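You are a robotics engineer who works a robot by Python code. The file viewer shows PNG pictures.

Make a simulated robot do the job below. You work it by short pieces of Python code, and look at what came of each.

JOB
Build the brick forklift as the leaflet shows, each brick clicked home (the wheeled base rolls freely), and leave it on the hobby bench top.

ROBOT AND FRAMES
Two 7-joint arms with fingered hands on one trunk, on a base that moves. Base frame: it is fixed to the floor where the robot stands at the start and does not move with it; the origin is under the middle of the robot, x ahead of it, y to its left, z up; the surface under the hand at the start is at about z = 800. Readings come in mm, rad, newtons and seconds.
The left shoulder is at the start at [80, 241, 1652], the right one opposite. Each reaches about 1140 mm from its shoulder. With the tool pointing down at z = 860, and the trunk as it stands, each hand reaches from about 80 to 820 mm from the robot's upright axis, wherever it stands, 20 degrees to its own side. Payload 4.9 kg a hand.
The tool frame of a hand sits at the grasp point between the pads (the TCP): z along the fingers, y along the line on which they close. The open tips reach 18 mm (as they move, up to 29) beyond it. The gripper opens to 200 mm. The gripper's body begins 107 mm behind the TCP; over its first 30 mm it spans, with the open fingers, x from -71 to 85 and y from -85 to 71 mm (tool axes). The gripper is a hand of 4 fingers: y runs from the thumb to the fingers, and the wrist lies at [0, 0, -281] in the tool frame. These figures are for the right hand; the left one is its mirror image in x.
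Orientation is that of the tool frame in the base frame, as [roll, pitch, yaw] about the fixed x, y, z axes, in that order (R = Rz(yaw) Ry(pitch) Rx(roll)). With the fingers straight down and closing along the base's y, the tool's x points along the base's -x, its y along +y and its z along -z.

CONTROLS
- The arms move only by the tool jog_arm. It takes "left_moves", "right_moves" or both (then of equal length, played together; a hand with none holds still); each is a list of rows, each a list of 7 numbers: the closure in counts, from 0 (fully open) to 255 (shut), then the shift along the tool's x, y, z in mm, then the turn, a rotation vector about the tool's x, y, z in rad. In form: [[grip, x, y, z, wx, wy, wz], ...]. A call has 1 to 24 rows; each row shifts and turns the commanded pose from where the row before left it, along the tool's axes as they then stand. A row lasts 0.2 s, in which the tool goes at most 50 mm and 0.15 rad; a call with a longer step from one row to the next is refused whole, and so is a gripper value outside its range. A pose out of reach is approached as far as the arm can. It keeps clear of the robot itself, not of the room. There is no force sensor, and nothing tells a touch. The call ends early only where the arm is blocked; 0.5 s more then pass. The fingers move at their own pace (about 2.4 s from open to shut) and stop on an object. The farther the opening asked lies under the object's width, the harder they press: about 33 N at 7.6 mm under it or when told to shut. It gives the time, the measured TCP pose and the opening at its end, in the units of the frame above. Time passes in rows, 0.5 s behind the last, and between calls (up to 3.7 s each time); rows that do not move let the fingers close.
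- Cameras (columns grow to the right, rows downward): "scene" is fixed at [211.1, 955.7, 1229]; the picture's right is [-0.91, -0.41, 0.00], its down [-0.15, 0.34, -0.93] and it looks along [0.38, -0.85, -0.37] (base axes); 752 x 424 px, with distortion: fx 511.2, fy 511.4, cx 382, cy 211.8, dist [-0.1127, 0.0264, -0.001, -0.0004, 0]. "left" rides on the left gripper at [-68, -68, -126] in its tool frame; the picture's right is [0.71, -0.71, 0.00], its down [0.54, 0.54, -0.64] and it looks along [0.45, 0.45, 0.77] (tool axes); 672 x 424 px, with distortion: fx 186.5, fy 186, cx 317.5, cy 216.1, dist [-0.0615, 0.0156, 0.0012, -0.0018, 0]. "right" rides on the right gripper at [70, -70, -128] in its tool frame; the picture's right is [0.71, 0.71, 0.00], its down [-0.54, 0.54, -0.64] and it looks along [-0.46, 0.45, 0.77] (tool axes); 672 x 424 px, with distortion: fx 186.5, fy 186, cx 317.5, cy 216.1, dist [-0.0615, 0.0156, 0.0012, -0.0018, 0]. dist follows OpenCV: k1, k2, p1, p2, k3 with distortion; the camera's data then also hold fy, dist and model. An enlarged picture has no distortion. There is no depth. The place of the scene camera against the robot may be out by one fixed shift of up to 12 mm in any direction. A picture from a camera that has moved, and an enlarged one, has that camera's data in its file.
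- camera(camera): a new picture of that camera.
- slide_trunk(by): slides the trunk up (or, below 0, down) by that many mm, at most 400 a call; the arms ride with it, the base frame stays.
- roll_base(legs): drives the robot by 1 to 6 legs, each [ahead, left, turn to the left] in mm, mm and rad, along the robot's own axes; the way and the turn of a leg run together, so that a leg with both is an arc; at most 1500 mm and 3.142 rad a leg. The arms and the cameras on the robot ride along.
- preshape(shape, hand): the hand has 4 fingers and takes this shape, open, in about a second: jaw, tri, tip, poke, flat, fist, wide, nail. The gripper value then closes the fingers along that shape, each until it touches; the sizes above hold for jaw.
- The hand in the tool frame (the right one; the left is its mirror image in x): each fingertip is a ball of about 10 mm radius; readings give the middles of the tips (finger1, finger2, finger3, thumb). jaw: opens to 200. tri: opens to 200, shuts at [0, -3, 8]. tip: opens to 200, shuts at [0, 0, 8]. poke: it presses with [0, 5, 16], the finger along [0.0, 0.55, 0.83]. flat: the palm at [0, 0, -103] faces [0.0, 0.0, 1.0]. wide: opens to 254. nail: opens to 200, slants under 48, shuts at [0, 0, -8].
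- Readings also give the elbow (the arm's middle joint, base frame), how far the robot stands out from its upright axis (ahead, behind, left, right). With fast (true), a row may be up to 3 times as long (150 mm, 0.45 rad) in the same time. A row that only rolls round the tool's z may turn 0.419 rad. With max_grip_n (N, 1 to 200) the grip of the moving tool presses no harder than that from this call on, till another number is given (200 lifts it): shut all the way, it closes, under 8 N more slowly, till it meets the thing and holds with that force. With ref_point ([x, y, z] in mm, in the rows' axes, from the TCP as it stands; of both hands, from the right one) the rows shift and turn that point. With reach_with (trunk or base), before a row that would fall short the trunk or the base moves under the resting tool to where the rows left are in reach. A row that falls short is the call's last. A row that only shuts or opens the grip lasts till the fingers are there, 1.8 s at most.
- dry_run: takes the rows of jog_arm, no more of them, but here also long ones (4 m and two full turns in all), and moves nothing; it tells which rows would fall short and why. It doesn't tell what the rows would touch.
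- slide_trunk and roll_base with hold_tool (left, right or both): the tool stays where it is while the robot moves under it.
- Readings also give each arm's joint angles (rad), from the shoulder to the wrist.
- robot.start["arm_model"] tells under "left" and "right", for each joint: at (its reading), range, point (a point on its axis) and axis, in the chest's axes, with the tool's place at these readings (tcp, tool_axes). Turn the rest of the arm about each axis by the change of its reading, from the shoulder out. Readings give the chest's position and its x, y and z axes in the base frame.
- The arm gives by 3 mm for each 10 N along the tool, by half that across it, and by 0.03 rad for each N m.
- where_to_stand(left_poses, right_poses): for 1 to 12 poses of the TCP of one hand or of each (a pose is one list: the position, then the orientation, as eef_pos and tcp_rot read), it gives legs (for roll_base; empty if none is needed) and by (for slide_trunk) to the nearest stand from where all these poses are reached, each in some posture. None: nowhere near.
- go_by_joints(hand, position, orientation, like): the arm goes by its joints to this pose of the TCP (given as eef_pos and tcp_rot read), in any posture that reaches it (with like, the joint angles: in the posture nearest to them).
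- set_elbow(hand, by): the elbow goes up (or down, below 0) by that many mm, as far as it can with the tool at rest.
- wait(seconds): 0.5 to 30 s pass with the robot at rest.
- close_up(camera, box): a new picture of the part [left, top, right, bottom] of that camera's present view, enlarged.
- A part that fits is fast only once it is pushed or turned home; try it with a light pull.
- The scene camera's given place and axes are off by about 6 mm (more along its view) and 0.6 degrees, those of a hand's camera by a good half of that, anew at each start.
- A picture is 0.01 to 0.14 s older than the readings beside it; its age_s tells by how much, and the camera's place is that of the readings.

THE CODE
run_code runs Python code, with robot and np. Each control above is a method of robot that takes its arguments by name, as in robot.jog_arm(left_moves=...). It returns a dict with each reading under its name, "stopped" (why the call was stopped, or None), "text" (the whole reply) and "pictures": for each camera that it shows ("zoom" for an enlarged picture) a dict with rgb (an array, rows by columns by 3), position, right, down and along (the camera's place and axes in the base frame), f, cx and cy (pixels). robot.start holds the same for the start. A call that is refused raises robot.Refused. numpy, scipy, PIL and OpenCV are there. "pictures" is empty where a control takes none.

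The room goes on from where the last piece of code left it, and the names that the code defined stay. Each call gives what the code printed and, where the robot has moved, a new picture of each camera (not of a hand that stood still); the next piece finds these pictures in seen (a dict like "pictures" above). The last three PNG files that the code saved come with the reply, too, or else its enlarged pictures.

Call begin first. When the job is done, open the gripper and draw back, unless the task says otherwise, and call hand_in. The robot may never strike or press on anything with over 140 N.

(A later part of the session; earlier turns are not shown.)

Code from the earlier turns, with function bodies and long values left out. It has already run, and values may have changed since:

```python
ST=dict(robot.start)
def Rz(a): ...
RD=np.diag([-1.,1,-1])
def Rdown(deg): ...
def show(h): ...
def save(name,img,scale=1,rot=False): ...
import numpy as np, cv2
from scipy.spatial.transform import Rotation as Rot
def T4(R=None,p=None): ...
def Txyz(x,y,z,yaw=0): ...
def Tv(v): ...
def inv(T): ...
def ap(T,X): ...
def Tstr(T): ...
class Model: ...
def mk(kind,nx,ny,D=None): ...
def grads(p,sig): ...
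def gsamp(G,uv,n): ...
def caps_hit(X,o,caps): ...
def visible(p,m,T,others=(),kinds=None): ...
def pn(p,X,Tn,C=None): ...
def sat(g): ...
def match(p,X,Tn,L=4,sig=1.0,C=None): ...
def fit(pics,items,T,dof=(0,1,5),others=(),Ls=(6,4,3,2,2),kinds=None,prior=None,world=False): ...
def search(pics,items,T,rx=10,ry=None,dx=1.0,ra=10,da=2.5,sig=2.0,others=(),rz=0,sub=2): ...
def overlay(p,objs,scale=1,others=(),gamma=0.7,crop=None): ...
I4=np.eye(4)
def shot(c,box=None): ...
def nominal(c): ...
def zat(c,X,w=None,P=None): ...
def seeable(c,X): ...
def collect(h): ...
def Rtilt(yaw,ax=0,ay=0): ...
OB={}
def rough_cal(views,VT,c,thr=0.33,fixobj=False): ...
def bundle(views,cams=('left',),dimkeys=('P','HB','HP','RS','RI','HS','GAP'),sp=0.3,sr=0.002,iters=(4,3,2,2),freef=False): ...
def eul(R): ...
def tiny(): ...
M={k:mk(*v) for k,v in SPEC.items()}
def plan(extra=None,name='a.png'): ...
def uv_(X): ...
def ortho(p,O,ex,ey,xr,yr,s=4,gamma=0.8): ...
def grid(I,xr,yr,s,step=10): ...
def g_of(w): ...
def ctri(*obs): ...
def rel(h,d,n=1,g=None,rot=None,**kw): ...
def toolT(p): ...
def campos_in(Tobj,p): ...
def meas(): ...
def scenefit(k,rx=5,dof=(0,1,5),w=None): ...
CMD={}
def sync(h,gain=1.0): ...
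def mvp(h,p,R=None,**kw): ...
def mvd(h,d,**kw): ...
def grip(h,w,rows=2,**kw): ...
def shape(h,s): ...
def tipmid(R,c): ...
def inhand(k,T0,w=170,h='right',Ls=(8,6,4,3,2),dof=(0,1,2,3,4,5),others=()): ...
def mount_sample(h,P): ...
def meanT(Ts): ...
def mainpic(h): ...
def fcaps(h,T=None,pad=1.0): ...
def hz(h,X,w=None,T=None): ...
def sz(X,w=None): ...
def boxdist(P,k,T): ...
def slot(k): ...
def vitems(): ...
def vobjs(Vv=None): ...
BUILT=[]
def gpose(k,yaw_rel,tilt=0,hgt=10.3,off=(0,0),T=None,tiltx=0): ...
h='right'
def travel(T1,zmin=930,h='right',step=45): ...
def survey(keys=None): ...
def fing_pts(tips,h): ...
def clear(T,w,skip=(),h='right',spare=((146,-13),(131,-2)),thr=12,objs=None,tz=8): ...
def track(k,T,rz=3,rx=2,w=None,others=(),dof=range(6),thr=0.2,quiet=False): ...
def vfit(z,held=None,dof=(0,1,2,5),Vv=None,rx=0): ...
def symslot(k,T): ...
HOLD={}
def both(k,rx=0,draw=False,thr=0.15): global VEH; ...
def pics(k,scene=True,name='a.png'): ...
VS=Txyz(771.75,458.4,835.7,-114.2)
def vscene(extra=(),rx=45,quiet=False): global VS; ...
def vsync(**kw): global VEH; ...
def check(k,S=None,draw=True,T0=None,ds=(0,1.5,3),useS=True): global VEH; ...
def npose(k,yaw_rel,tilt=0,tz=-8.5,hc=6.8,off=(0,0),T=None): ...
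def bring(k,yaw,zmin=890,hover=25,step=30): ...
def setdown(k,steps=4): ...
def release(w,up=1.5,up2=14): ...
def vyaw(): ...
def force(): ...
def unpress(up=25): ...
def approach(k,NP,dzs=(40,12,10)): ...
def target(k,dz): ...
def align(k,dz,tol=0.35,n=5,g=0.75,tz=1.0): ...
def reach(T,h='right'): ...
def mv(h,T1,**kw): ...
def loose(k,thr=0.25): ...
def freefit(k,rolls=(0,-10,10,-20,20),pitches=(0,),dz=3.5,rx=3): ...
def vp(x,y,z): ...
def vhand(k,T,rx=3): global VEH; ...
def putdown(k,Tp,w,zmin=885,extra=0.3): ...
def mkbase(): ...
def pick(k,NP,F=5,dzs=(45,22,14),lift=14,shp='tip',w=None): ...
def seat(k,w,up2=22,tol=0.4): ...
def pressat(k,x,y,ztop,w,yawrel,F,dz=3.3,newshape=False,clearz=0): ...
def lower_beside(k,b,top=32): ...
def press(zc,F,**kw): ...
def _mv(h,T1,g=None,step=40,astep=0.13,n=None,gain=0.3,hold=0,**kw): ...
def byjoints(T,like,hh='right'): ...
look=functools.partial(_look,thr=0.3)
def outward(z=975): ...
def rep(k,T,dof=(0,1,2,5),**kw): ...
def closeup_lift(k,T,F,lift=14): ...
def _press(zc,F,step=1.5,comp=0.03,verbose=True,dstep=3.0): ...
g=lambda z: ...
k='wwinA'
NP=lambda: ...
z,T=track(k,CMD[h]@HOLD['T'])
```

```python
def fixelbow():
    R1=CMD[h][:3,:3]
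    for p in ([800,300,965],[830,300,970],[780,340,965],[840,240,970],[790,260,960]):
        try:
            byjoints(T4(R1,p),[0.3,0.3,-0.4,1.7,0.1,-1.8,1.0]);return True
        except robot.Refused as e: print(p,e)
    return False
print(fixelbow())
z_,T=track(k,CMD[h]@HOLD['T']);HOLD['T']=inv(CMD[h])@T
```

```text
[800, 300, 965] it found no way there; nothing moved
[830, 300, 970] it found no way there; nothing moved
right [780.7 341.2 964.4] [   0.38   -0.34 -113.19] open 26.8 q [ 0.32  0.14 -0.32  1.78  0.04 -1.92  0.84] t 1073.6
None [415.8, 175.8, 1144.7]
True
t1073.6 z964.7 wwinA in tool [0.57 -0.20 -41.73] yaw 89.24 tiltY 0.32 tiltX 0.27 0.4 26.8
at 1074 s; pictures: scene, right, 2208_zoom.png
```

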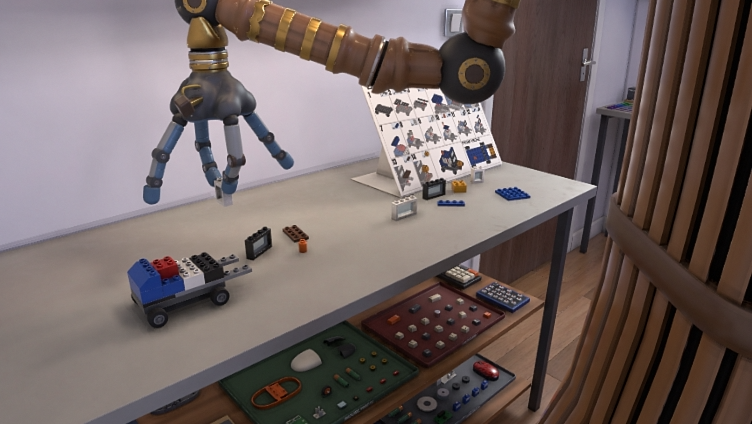

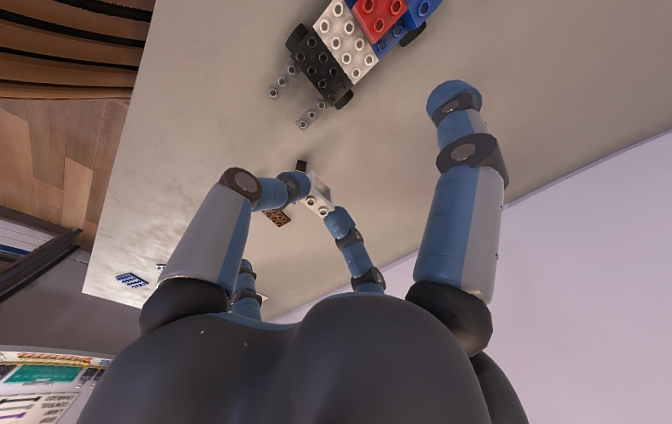

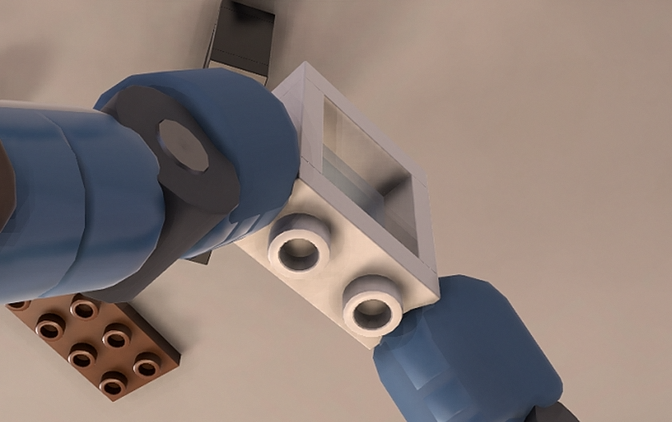

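```python
def fixelbow(z=965):
    R1=CMD[h][:3,:3]
    for p in ([780,340,z],[770,320,z],[790,260,z],[800,300,z],[760,350,z],[780,360,z+10],[840,240,z]):
        try:
            byjoints(T4(R1,p),[0.3,0.3,-0.4,1.7,0.1,-1.8,1.0]);return True
        except robot.Refused as e: print(p,e)
    raise RuntimeError('no posture')
def outward(z=965,trk=True):
    if CMD[h][2,3]<935: mvd(h,[0,0,935-CMD[h][2,3]],step=15)
    R=CMD[h][:3,:3];yw=np.degrees(Rot.from_matrix(R@RD.T).as_euler('ZYX')[0]);yw=(yw+270)%360-270
    R1=Rz(np.radians(-113-yw))@R
    if CMD[h][1,3]<60: travel(T4(Rz(np.radians((-113-yw)*0.7))@R,[600,100,940]),step=35)
    travel(T4(R1,[760,200,950]),step=30);q=ST['right_joint angles'];print('q',q)
    if q[1]<0.1 or q[0]>1.1:
        mvd(h,[0,0,z-CMD[h][2,3]],step=15);fixelbow(z)
    if trk: z_,T=track(k,CMD[h]@HOLD['T']);HOLD['T']=inv(CMD[h])@T
HOLD['bias']=np.array([2.5,-2.5,0])
E=bring(k,-25,zmin=955,hover=36)
lower_beside(k,(2.5,-2.5,0));pics(k)
```

```text
scene veh [769.50 477.17 835.70] yaw -114.88 til moved [0.05 0.06] 0.43
right [750.2 498.7 937.9] [  0.15  -0.34 -24.27] open 26.8 q [ 0.26  0.28 -0.64  1.58  0.17 -1.8  -0.33] t 1077.7
scene veh [769.57 477.03 835.70] yaw -114.96 til moved [0.1  0.12] 0.41
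t1078 z938.1 err(veh axes) [2.70 -2.12 36.48] yaw 0.21 tiltY 0.07 tiltX 0.12 | inhand [-0.38 -0.26 41.4 ] veh [768.61 476.09 834.35] 0.42 26.8
t1079 z929.7 err(veh axes) [3.48 -2.58 29.14] yaw 0.30 tiltY -2.86 tiltX 0.07 | inhand [-0.31 -1.22 41.36] veh [768.58 476.04 833.24] 0.42 26.5
t1080 z928.8 err(veh axes) [2.46 -3.15 28.63] yaw -0.04 tiltY -0.31 tiltX -0.02 | inhand [-0.26 -1.09 41.39] veh [769.15 475.75 832.87] 0.42 26.5
t1081 z916.2 err(veh axes) [1.97 -2.11 15.35] yaw 0.34 tiltY 1.26 tiltX -0.02 | inhand [-0.25 -0.73 41.61] veh [768.57 475.66 833.31] 0.43 25.8
t1082 z907.8 err(veh axes) [2.28 -2.49 7.32] yaw -0.06 tiltY 0.03 tiltX 0.06 | inhand [-0.28 -0.72 41.61] veh [768.54 475.49 833.  ] 0.42 25.8
at 1082 s; pictures: scene, right, a.png
```

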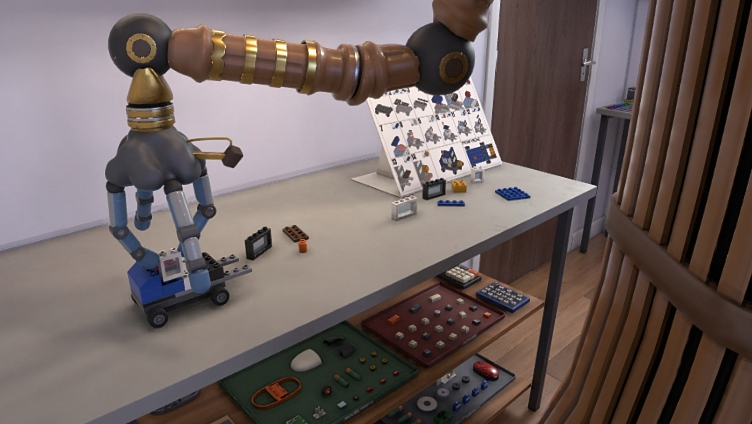

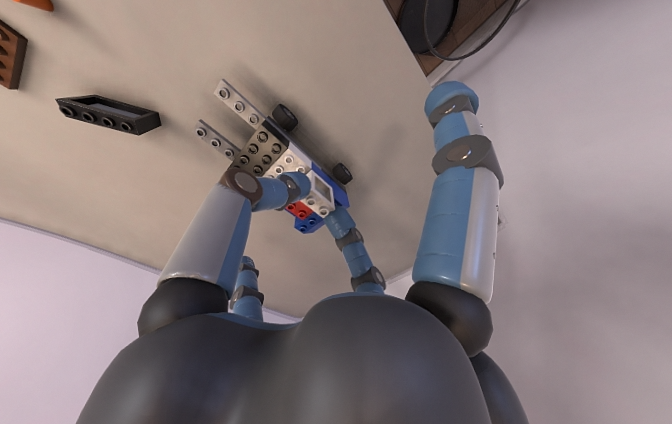

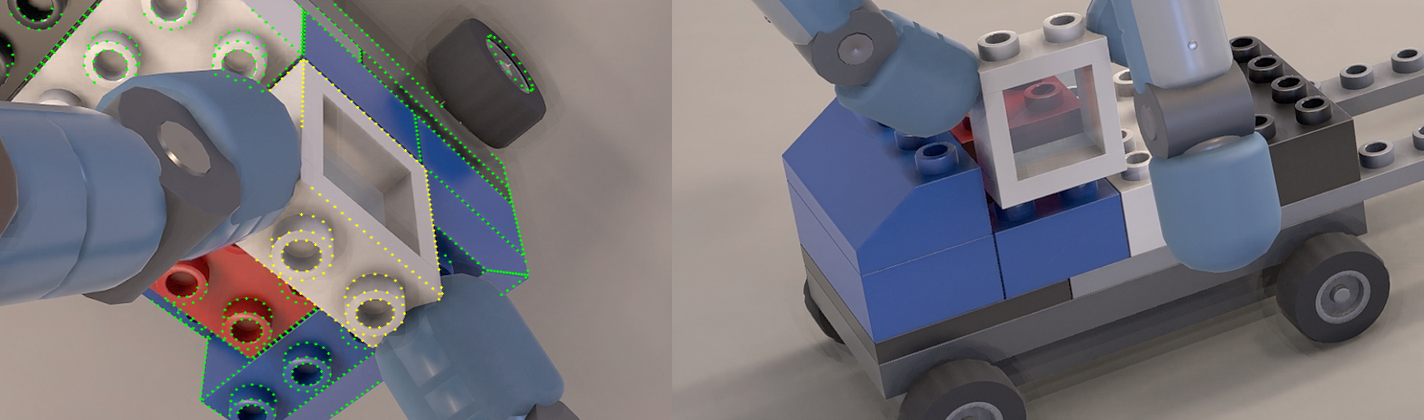

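```python
def pushin(k,F=16,zok=0.5,dstep=1.5,n=10):
    for i in range(n):
        E=HOLD['E']
        d=np.array([0,0,-dstep])
        mvd(h,d,step=1.5,gain=0);E=both(k);f=force();print('   F',round(f))
        if E[2,3]<zok or f>F: break
align(k,5.2,0.35,4);setdown(k,4);E=HOLD['E']
assert np.hypot(*E[:2,3])<0.8
pushin(k,F=17);pics(k)
```

```text
t1082 z905.7 err(veh axes) [0.77 0.08 4.84] yaw -0.10 tiltY -0.01 tiltX -0.06 | inhand [-0.26 -0.71 41.64] veh [768.6  476.18 833.32] 0.44 25.8
t1083 z906.0 err(veh axes) [0.54 -0.16 5.31] yaw -0.11 tiltY -0.02 tiltX -0.02 | inhand [-0.25 -0.72 41.63] veh [768.79 476.38 833.13] 0.43 25.8
t1083 z905.9 err(veh axes) [0.52 -0.25 5.27] yaw -0.16 tiltY 0.01 tiltX 0.02 | inhand [-0.28 -0.72 41.63] veh [769.05 476.58 833.09] 0.43 25.7
t1083 z905.8 err(veh axes) [-0.27 -0.10 5.56] yaw -1.41 tiltY 0.10 tiltX -0.67 | inhand [-0.28 -0.76 41.67] veh [768.79 476.15 832.71] 0.43 25.7
t1084 z904.8 err(veh axes) [0.09 -0.06 4.88] yaw -1.56 tiltY 0.26 tiltX 0.09 | inhand [-0.78 -0.73 41.62] veh [769.38 476.32 832.43] 0.44 25.7
t1084 z903.8 err(veh axes) [0.03 -0.05 3.55] yaw -0.80 tiltY 0.18 tiltX -0.96 | inhand [ 0.05 -0.73 41.46] veh [768.59 476.59 832.93] 0.43 25.7
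t1084 z902.8 err(veh axes) [0.01 -0.05 3.45] yaw -0.28 tiltY 0.15 tiltX -0.27 | inhand [-0.14 -0.76 41.48] veh [768.74 476.49 832.01] 0.43 25.7
t1085 z901.3 err(veh axes) [-0.01 -0.04 2.86] yaw -0.22 tiltY 0.35 tiltX -0.38 | inhand [-0.08 -0.64 41.03] veh [768.72 476.59 831.54] 0.43 25.7
   F 14
t1086 z899.8 err(veh axes) [0.11 -0.08 1.47] yaw -0.24 tiltY 0.34 tiltX 0.80 | inhand [-0.73 -0.75 40.88] veh [769.35 476.32 831.59] 0.42 25.8
   F 9
t1086 z898.3 err(veh axes) [-1.34 0.91 -0.94] yaw 0.54 tiltY 0.88 tiltX 0.37 | inhand [-1.23  0.43 42.12] veh [768.8  476.31 831.28] 0.43 25.8
   F 6
at 1086 s; pictures: scene, right, a.png
```

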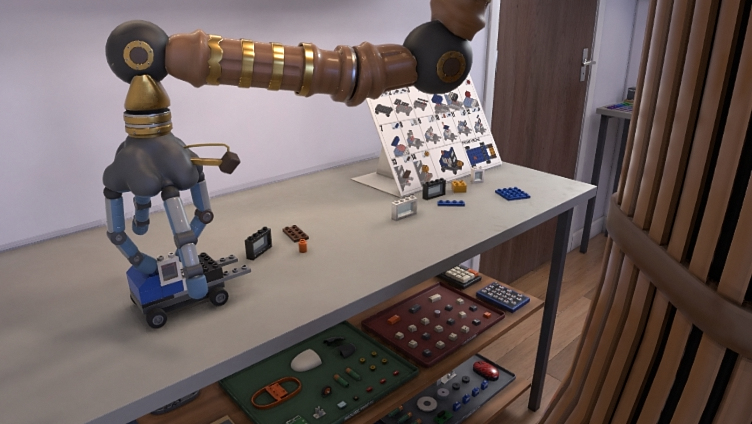

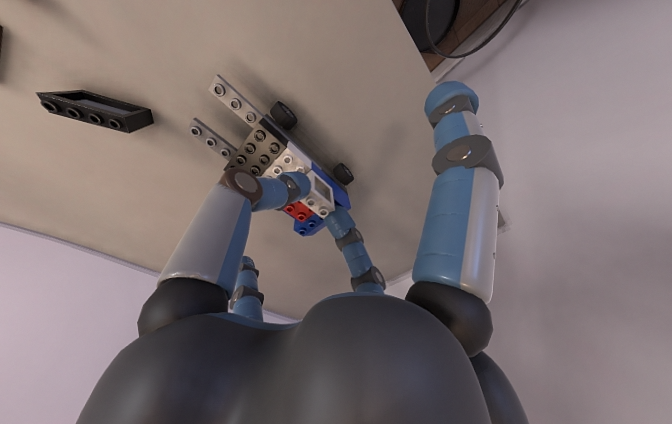

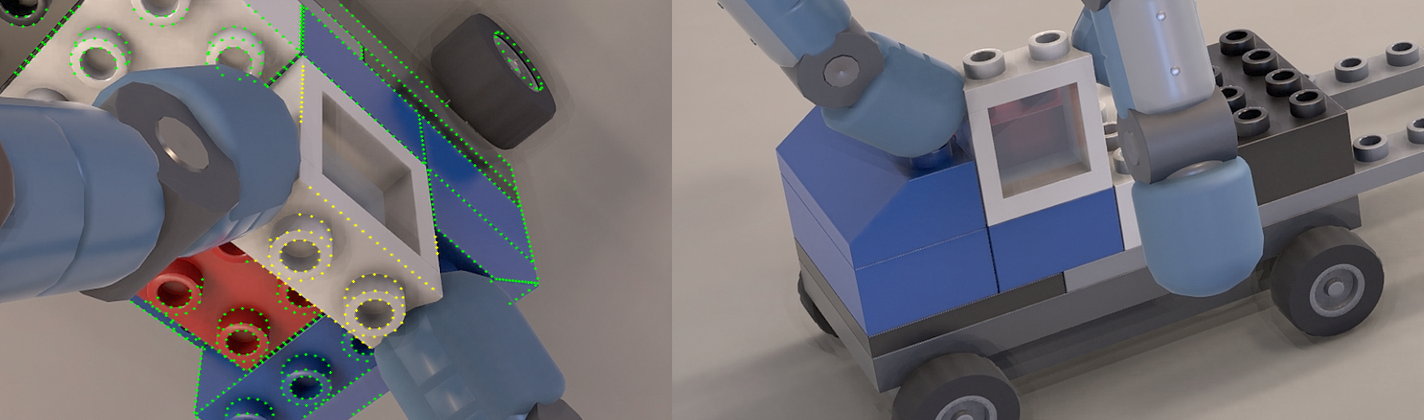

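```python
release(46,1.8,24);grip(h,90);T=check(k)
z1=sz(ap(VS,np.array([-16,-32,40.])),80);save('b.png',g(z1),1.6)
```

```text
grip 46 -> 44.2 [0.2, 33.0, 8.8] [-0.8, -32.2, 8.2]
grip 90 -> 87.3 [-0.6, 54.4, 9.1] [-0.1, -55.8, 7.9]
  hand wwinA err [-0.03 -0.01 0.14] yaw -0.14 tiltY 0.02 tiltX -0.08 sc 0.54 0.44 veh [769.38 477.42 833.95] yaw -114.87
  scene wwinA err [-0.02 0.00 0.04] yaw 0.00 tiltY 0.18 tiltX -0.18 sc 0.48 0.39 veh [770.16 478.23 835.70] yaw -114.99
at 1092 s; pictures: scene, right, a.png, b.png
```

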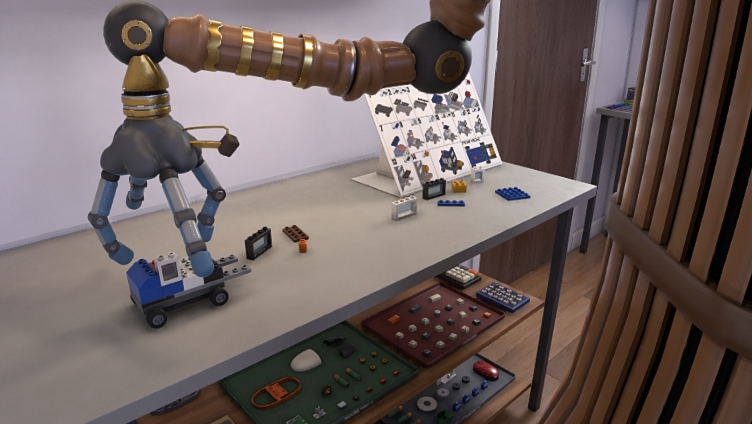

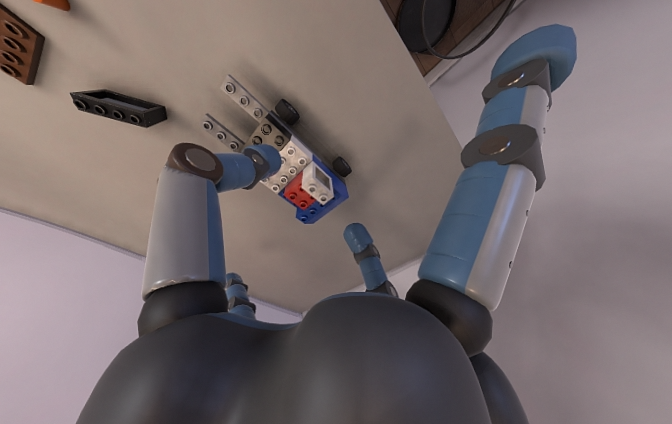

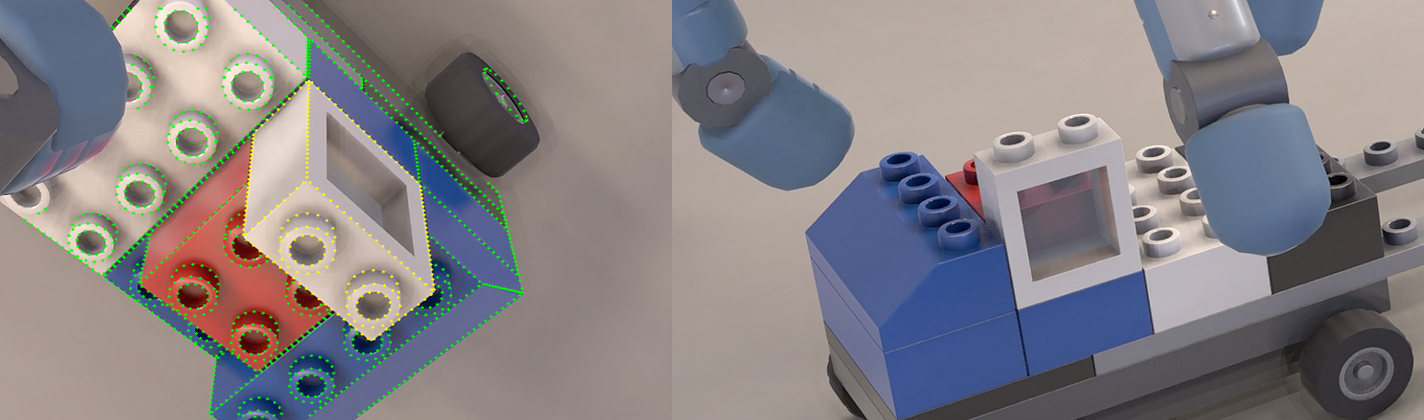

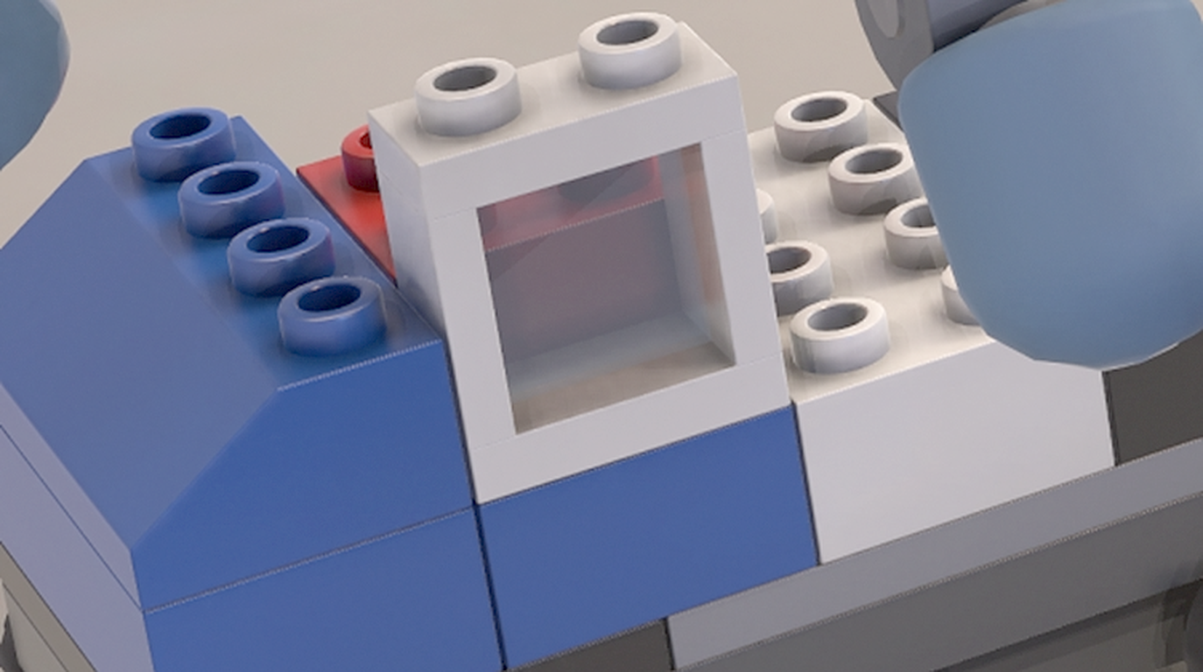

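```python
BUILT.append('wwinA');OB.pop('wwinA')
k='wwinB'
for yr in(0,-180):
  for tilt in(-14,-10,-6,0,6,10,14):
    T=gpose(k,yr,tilt,35.5);print(yr,tilt,clear(T,30,(k,),spare=((146,-13),(130,0)),thr=22),round(reach(T)))
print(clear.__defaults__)
```

```text
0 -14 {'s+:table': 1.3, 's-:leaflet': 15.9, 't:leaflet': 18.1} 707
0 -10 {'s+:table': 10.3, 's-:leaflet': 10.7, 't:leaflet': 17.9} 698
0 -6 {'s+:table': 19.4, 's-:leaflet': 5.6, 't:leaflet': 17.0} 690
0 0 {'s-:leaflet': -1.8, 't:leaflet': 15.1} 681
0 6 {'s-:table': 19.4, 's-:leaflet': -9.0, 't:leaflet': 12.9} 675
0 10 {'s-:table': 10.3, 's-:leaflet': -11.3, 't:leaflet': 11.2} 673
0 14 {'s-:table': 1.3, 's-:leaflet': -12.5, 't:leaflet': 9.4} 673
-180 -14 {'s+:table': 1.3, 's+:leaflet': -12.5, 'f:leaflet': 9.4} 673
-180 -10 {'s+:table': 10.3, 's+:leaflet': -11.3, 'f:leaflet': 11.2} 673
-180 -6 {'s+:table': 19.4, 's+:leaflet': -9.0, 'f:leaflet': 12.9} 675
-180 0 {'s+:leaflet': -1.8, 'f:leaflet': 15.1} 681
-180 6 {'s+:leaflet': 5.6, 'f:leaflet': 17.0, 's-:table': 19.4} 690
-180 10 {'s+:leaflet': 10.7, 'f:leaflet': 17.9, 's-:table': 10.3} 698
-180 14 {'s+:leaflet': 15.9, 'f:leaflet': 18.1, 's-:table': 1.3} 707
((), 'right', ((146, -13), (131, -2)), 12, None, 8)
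at 1092 s; pictures: none, as the robot has not moved
```

```python
NP=lambda:gpose(k,-180,10,35.5)
grip(h,34,rows=2,max_grip_n=200) if CMD[h][2,3]>935 else (mvd(h,[0,0,950-CMD[h][2,3]],step=15),grip(h,34,rows=2,max_grip_n=200))
travel(T4(Rdown(-120),[560,50,950]),zmin=950,step=40)
travel(T4(NP()[:3,:3],[470,-220,950]),zmin=950,step=40)
travel(T4(None,[0,0,55])@NP(),zmin=930,step=30);show(h)
z=hz(h,OB[k][:3,3]+[0,0,20],140)
T,s=search([z],[(M[k],I4)],OB[k],12,dx=1.5,ra=12,da=3,sub=4);T,i=fit([z],[(M[k],I4)],T,(0,1,2,5),Ls=(8,6,4,3,2));print(Tstr(T),i['sc'])
zs=sz(T[:3,3]+[20,40,50],260)
save('a.png',np.hstack([overlay(z,[(M[k],T,(255,255,0))])[:420],g(zs)]))
```

```text
grip 34 -> 34.0 [0.6, 25.5, 7.3] [-0.3, -26.4, 7.6]
!! off right [ 1.38  4.68 -0.47  0.    0.   -0.  ]
!! off right [ 0.88 -4.85  0.76  0.    0.   -0.  ]
right [ 505.9 -318.9  901.1] [   0.21    9.63 -137.49] open 34.9 q [-0.45 -0.85  1.31  1.59  0.99 -1.34  0.29] t 1106.0
[505.77 -313.74 803.40] yaw 41.81 tiltY 0.00 tiltX 0.00 0.493865355400918
at 1106 s; pictures: scene, right, a.png
```

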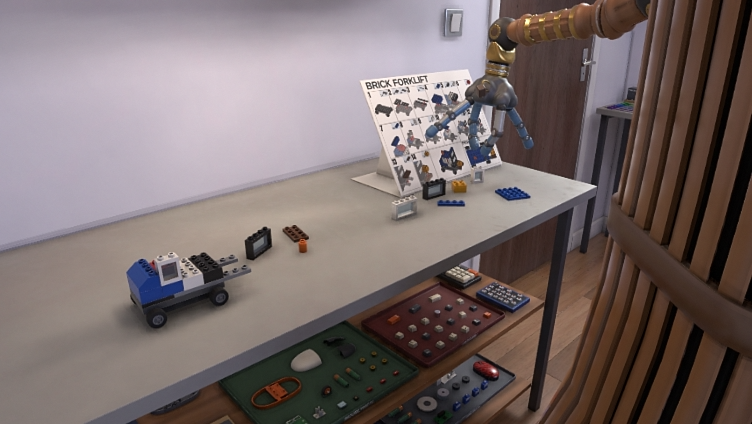

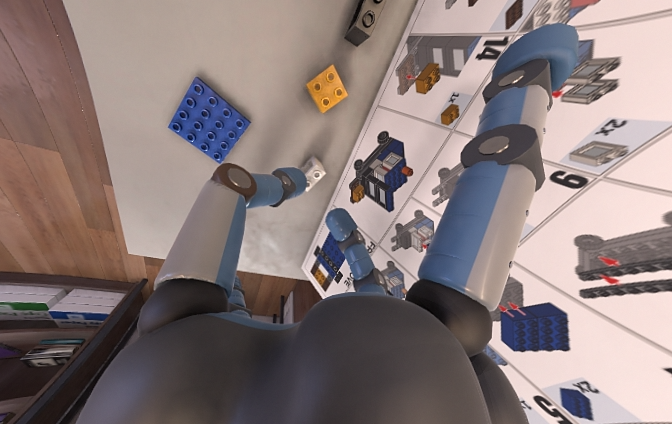

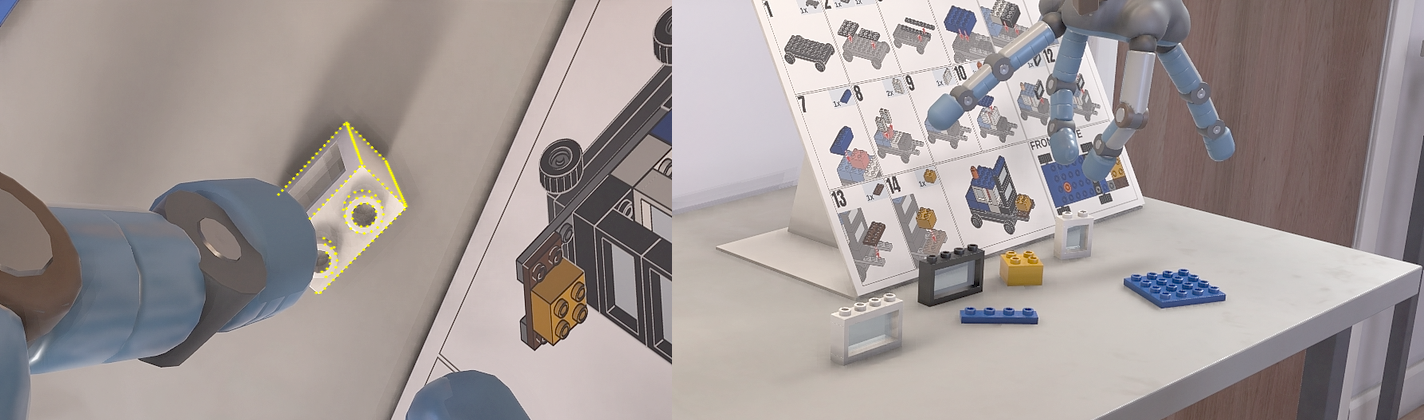

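```python
OB[k]=T
for dz in(30,16):
    mv(h,T4(None,[0,0,dz])@NP(),step=5,gain=0.3);z,T=look(k,dof=(0,1,2,5),rx=3);OB[k]=T;show(h)
print(clear(NP(),32,(k,),spare=((146,-13),(130,0)),thr=22))
mv(h,NP(),step=4,gain=0);z,T=rep(k,T);show(h)
zs=sz(T[:3,3]+[20,40,30],230)
save('a.png',np.hstack([overlay(z,[(M[k],T,(255,255,0))])[:420],g(zs)]))
print(inv(CMD[h])@T, ap(inv(T),ap(CMD[h],np.array([0,0,8.]))))
```

```text
wwinB [505.98 -314.06 803.72] yaw 41.96 tiltY 0.00 tiltX 0.00 | tool [11.43 0.23 -72.24] yaw -179.92 tiltY 9.92 tiltX 0.02 0.48
right [ 505.4 -314.7  877. ] [   0.03    9.74 -137.94] open 34.9 q [-0.45 -0.82  1.3   1.55  0.97 -1.3   0.28] t 1107.5
wwinB [506.88 -313.92 803.43] yaw 42.17 tiltY 0.00 tiltX 0.00 | tool [7.92 0.06 -58.67] yaw -179.81 tiltY 9.92 tiltX 0.04 0.51
right [ 505.5 -316.4  861.4] [   0.03    9.74 -137.94] open 34.9 q [-0.46 -0.81  1.29  1.51  0.97 -1.28  0.26] t 1108.3
{'s+:leaflet': 11.1, 'f:leaflet': 17.9, 's-:table': 11.2}
846.8 in tool [7.50 0.14 -42.83] yaw -179.58 tiltY 10.00 tiltX 0.07 [0.3, 26.1, 7.8] [-0.4, -27.7, 7.8] 34.9
right [ 506.3 -315.6  844.7] [   0.21   10.31 -137.94] open 34.9 q [-0.47 -0.79  1.29  1.47  0.97 -1.25  0.24] t 1109.6
[[ 0.98 -0.01  0.17 -7.5 ]
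 [-0.01 -1.    0.    0.14]
 [ 0.17 -0.   -0.98 42.83]
 [ 0.    0.    0.    1.  ]] [ 1.34  0.13 35.6 ]
at 1110 s; pictures: scene, right, a.png
```

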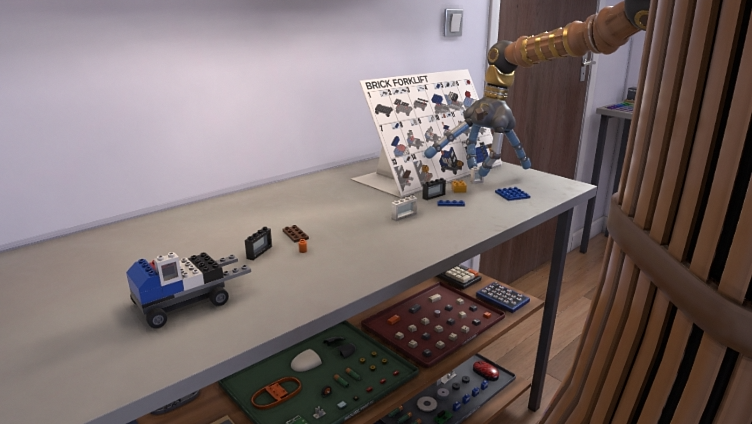

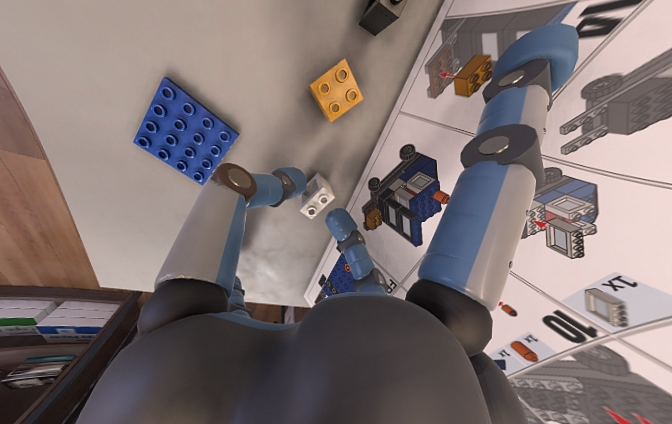

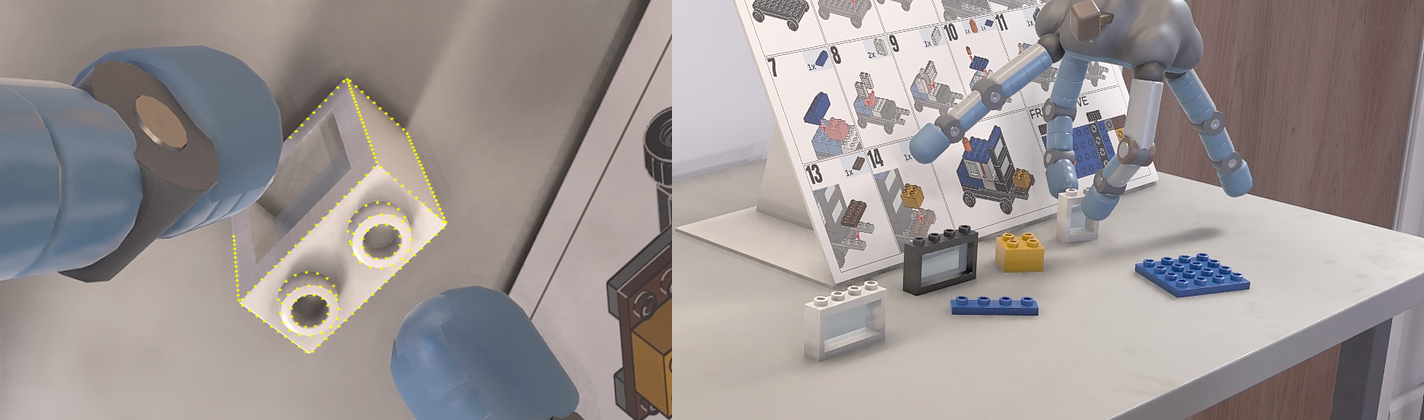

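```python
closeup_lift(k,T,3.5,lift=10)
z,T=track(k,CMD[h]@HOLD['T'])
zs=sz(T[:3,3]+[0,0,25],130)
save('a.png',np.hstack([overlay(z,[(M[k],T,(255,255,0))])[:420],g(zs)]));print(Tstr(T),ap(inv(T),ap(CMD[h],np.array([0,0,8.]))))
for p in([630,130],[600,150],[580,200],[600,230],[560,260]):
    Tp=Txyz(p[0],p[1],802.6,66);o=dict(OB);
    print(p,clear(Tp@inv(HOLD['T']),34,(k,),thr=20),clear(gpose(k,-90,0,34,T=Tp),46,(k,),thr=20))
```

```text
grip 0 -> 11.3 [0.4, 16.6, 8.2] [-0.1, -14.4, 8.1]
t1111.8 z846.8 wwinB in tool [7.27 0.37 -42.11] yaw 179.89 tiltY 10.11 tiltX 0.93 0.49 11.3
t1112.8 z856.8 wwinB in tool [7.27 0.33 -42.15] yaw 179.89 tiltY 10.12 tiltX 0.98 0.48 11.3
[[128.0, 0.7, 0.5], [0.4, 16.6, 8.2], [-129.1, -0.8, -1.7], [-0.1, -14.4, 8.1]]
t1112.8 z856.8 wwinB in tool [7.27 0.33 -42.15] yaw 179.89 tiltY 10.12 tiltX 0.98 0.48 11.3
[506.19 -314.99 814.04] yaw 42.07 tiltY 0.12 tiltX 1.00 [ 1.15  0.94 34.88]
[630, 130] {'s-:wwin4': 0.6, 's-:table': 11.2} {}
[600, 150] {'s-:table': 11.2} {}
[580, 200] {'s-:table': 11.2} {}
[600, 230] {'s-:table': 11.2} {}
[560, 260] {'s-:table': 11.2} {'s-:orange': 19.3}
at 1113 s; pictures: scene, right, a.png
```

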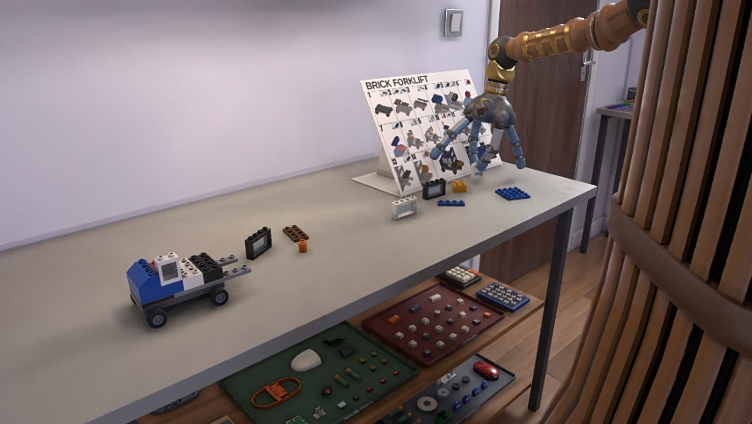

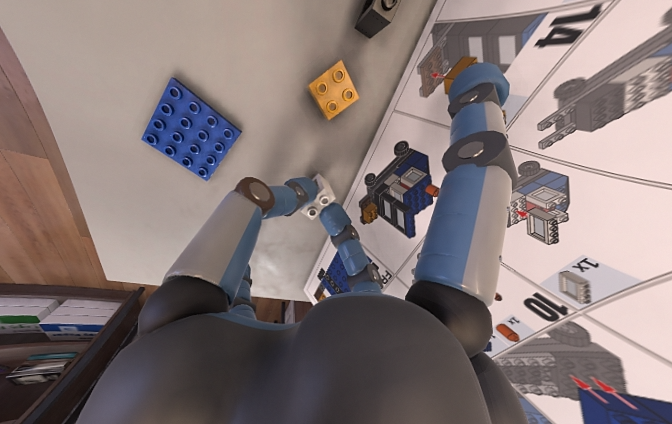

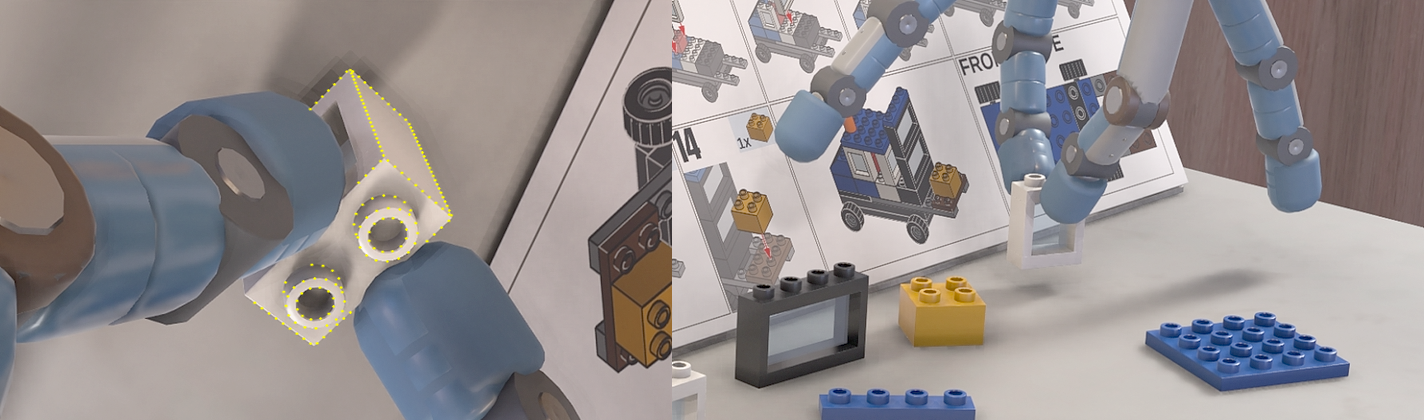

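```python
mvd(h,[-10,5,80],step=12)
travel(T4(CMD[h][:3,:3],[500,-120,945]),zmin=935,step=30)
Tp=Txyz(600,230,802.6,66)
putdown(k,Tp,32,zmin=940,extra=0.6);mvd(h,[0,0,25],step=8);show(h)
z,T=look(k,dof=(0,1,2,5),rx=3);OB[k]=T
save('a.png',overlay(z,[(M[k],T,(255,255,0))]))
```

```text
t1121.6 z862.9 wwinB in tool [7.38 0.54 -42.58] yaw 179.64 tiltY 10.04 tiltX 0.90 0.46 11.3
t1123.0 z845.2 wwinB in tool [7.25 0.51 -42.10] yaw 179.65 tiltY 10.04 tiltX 1.10 0.43 11.4
grip 32 -> 30.9 [0.4, 26.1, 7.4] [0.0, -24.6, 7.5]
right [597.6 230.5 880.3] [   0.84    9.97 -113.82] open 30.9 q [-0.39 -0.5   0.4   2.1   0.29 -1.49  0.89] t 1126.8
wwinB [600.07 229.20 803.06] yaw 65.80 tiltY 0.00 tiltX 0.00 | tool [14.01 0.89 -77.27] yaw 179.61 tiltY 10.01 tiltX 0.82 0.43
at 1127 s; pictures: scene, right, a.png
```

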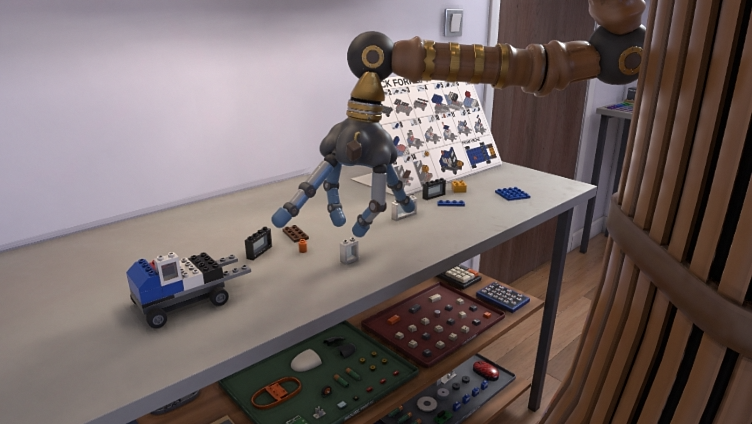

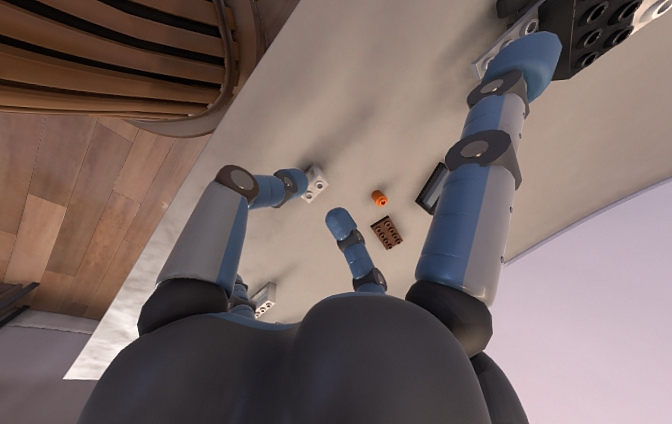

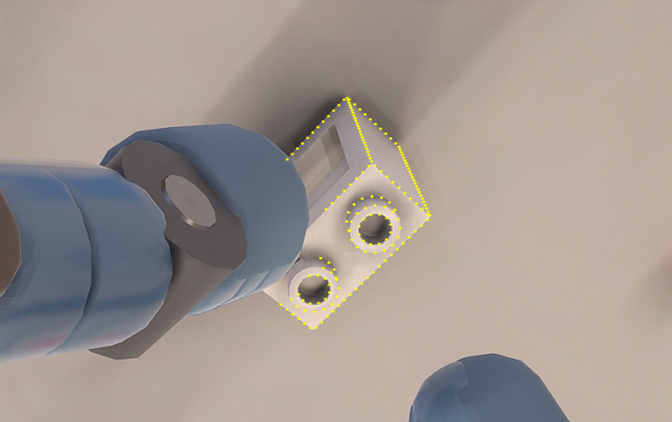

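```python
NP=lambda:gpose(k,-90,0,34.2)
z,T=pick(k,NP,4,dzs=(45,24,14),lift=10,w=45)
grip(h,0,rows=3,max_grip_n=10);z,T=track(k,CMD[h]@HOLD['T']);HOLD['T']=inv(CMD[h])@T
save('a.png',overlay(z,[(M[k],T,(255,255,0))]))
```

```text
grip 45 -> 44.1 [-0.1, 31.9, 8.2] [0.3, -32.3, 7.7]
right [600.5 227.4 889.7] [  0.26   0.   -24.16] open 44.1 q [-0.97 -0.56  0.69  2.08  0.35 -1.62 -0.34] t 1132.1
wwinB [599.80 229.84 803.17] yaw 65.88 tiltY 0.00 tiltX 0.00 | tool [-0.84 0.80 -86.92] yaw 90.07 tiltY 0.08 tiltX 0.00 0.54
wwinB [599.22 229.81 801.87] yaw 65.75 tiltY 0.00 tiltX 0.00 | tool [-0.52 -0.27 -67.50] yaw 89.87 tiltY 0.00 tiltX 0.00 0.45
wwinB [599.64 229.92 802.41] yaw 65.65 tiltY 0.00 tiltX 0.00 | tool [0.34 0.27 -55.66] yaw 89.89 tiltY 0.00 tiltX 0.00 0.43
844.6 in tool [0.23 -0.67 -42.32] yaw 89.83 tiltY 0.00 tiltX 0.00 [-0.1, 31.9, 8.2] [0.3, -32.3, 7.7] 44.1
grip 0 -> 27.0 [0.3, 23.4, 8.1] [0.2, -22.1, 8.5]
t1137.0 z844.6 wwinB in tool [0.30 0.79 -42.42] yaw 89.85 tiltY -0.14 tiltX 0.71 0.49 27.0
t1138.1 z854.6 wwinB in tool [0.25 0.77 -42.42] yaw 89.87 tiltY -0.13 tiltX 0.76 0.48 27.0
[[128.7, 0.0, -0.1], [0.3, 23.4, 8.1], [-128.3, -0.3, -0.2], [0.2, -22.1, 8.5]]
grip 0 -> 24.8 [-0.2, 24.6, 8.7] [0.0, -21.4, 7.8]
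t1139.2 z854.6 wwinB in tool [0.21 0.78 -42.54] yaw 89.79 tiltY 0.94 tiltX 0.74 0.49 24.8
at 1139 s; pictures: scene, right, a.png
```

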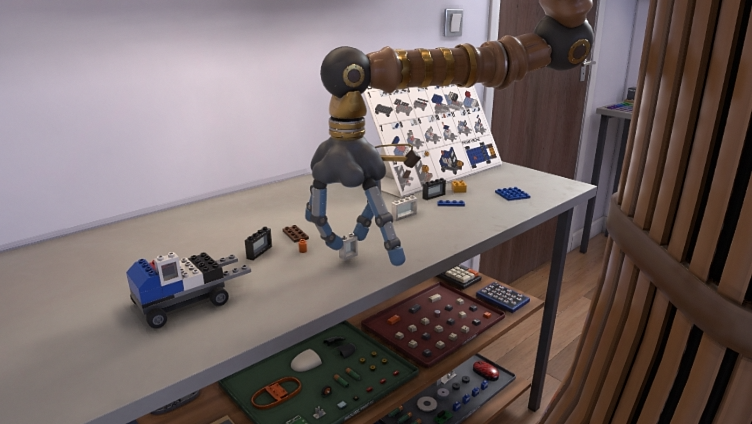

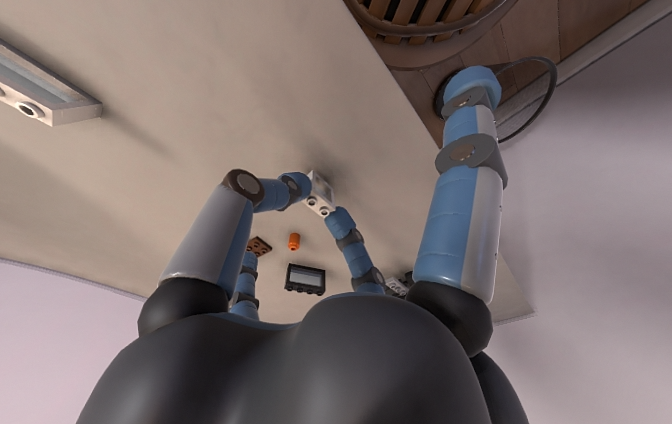

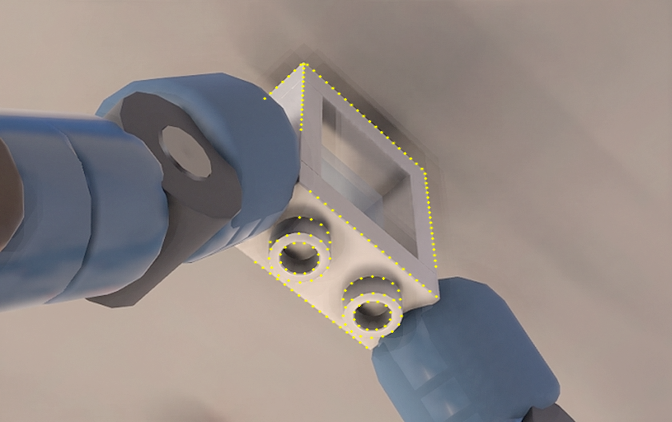

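```python
outward()
HOLD['bias']=np.array([2.5,2.5,0])
E=bring(k,-205,zmin=965,hover=36)
lower_beside(k,(2.5,2.5,0));pics(k)
```

```text
q [-0.672, 0.017, 0.995, 1.888, -0.019, -1.902, 0.497]
right [781.  340.5 965.2] [  -0.09   -0.4  -112.79] open 24.5 q [ 0.33  0.14 -0.33  1.78  0.04 -1.92  0.83] t 1149.0
None [415.2, 172.7, 1146.0]
t1149.0 z965.1 wwinB in tool [-0.02 0.60 -42.76] yaw 90.27 tiltY -0.88 tiltX 0.79 0.38 24.5
scene veh [770.21 478.32 835.70] yaw -114.92 til moved [-0.08 -0.06] 0.43
right [800.9 478.7 939.2] [ -0.66  -0.92 154.5 ] open 24.2 q [ 0.    0.31 -0.21  1.49  0.09 -1.79  2.66] t 1153.3
scene veh [770.20 478.33 835.70] yaw -114.92 til moved [-0.   -0.01] 0.43
t1153 z939.2 err(veh axes) [3.06 2.62 35.91] yaw -1.04 tiltY 0.24 tiltX -0.05 | inhand [-0.2   0.53 43.03] veh [769.98 478.11 834.4 ] 0.41 24.2
t1154 z931.3 err(veh axes) [3.36 2.25 27.21] yaw 0.04 tiltY 0.01 tiltX -0.06 | inhand [-0.19  0.48 42.95] veh [770.6  478.86 835.27] 0.42 24.2
t1154 z931.9 err(veh axes) [2.10 2.70 27.76] yaw 0.01 tiltY 0.02 tiltX -0.04 | inhand [-0.2   0.46 42.94] veh [770.1  478.44 835.33] 0.43 24.2
t1155 z920.2 err(veh axes) [3.02 2.33 16.52] yaw 0.13 tiltY 0.02 tiltX 0.03 | inhand [-0.19  0.44 42.94] veh [770.5  478.87 834.81] 0.42 24.2
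t1156 z910.6 err(veh axes) [2.54 1.84 6.05] yaw 0.35 tiltY 0.30 tiltX 0.41 | inhand [-0.17  0.44 43.35] veh [771.12 478.7  835.35] 0.44 24.2
at 1156 s; pictures: scene, right, a.png
```

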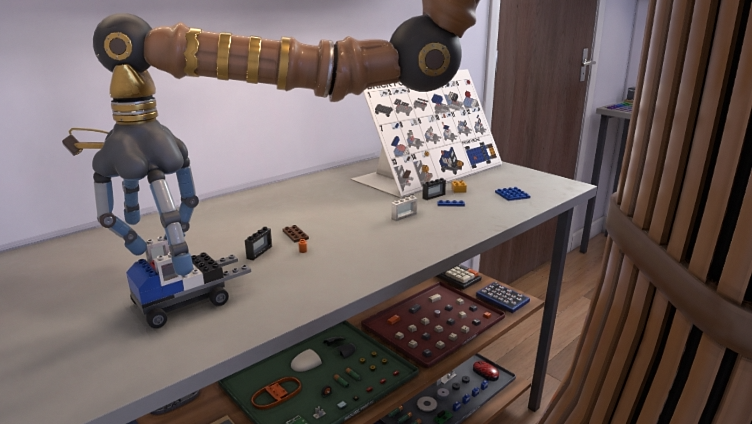

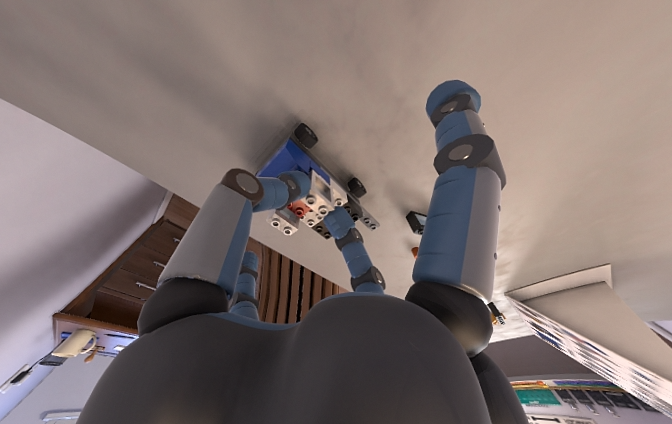

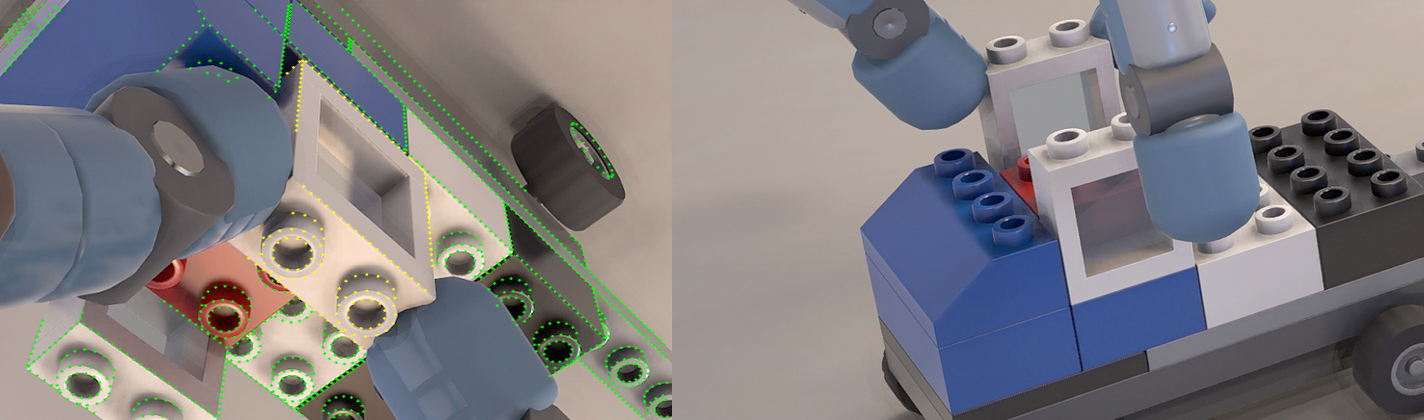

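```python
align(k,5.4,0.35,4);setdown(k,4);E=HOLD['E']
assert np.hypot(*E[:2,3])<0.8
pushin(k,F=17);pics(k)
```

```text
t1157 z910.0 err(veh axes) [0.07 0.58 6.87] yaw -0.19 tiltY -0.27 tiltX -0.31 | inhand [-0.24  0.5  43.12] veh [770.63 478.67 834.11] 0.43 24.2
t1158 z908.9 err(veh axes) [0.84 0.15 5.12] yaw 1.62 tiltY 0.07 tiltX 0.17 | inhand [ 0.33  0.59 43.13] veh [771.49 479.14 834.73] 0.44 24.2
t1158 z909.1 err(veh axes) [0.75 0.72 5.85] yaw -0.69 tiltY -0.00 tiltX -0.12 | inhand [ 0.02  0.62 43.03] veh [770.88 479.71 834.32] 0.43 24.4
t1159 z908.8 err(veh axes) [0.50 -0.12 5.15] yaw -0.72 tiltY -0.05 tiltX -0.09 | inhand [-0.28  0.76 43.16] veh [771.01 479.7  834.56] 0.42 24.4
t1159 z907.8 err(veh axes) [0.43 -0.09 5.23] yaw -0.79 tiltY 0.03 tiltX -0.07 | inhand [-0.29  0.7  43.08] veh [771.19 479.99 833.55] 0.41 24.4
t1160 z906.8 err(veh axes) [0.12 -0.04 3.95] yaw -0.77 tiltY -0.02 tiltX -0.11 | inhand [-0.33  0.74 43.07] veh [771.15 479.95 833.85] 0.42 24.4
t1160 z905.8 err(veh axes) [0.38 -0.29 2.92] yaw -0.49 tiltY -0.08 tiltX -0.35 | inhand [-0.47  0.81 42.98] veh [771.33 480.1  833.96] 0.42 24.3
t1160 z904.8 err(veh axes) [0.39 -0.29 2.71] yaw -0.44 tiltY -0.07 tiltX -0.08 | inhand [-0.3   0.83 42.89] veh [771.49 480.01 833.26] 0.42 24.7
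t1161 z903.3 err(veh axes) [0.43 -0.31 2.11] yaw -0.36 tiltY -0.29 tiltX 0.42 | inhand [ 0.05  1.02 42.35] veh [771.75 479.72 832.9 ] 0.43 24.9
   F 4
t1162 z901.8 err(veh axes) [0.03 0.06 1.03] yaw -0.46 tiltY 0.73 tiltX 0.19 | inhand [ 0.08  0.73 42.19] veh [771.4  479.76 832.63] 0.41 24.7
   F 6
t1162 z900.3 err(veh axes) [1.30 -1.01 -1.06] yaw 0.20 tiltY -0.34 tiltX -0.21 | inhand [-0.74  2.25 43.02] veh [771.51 479.43 832.4 ] 0.42 23.7
   F 1
at 1162 s; pictures: scene, right, a.png
```

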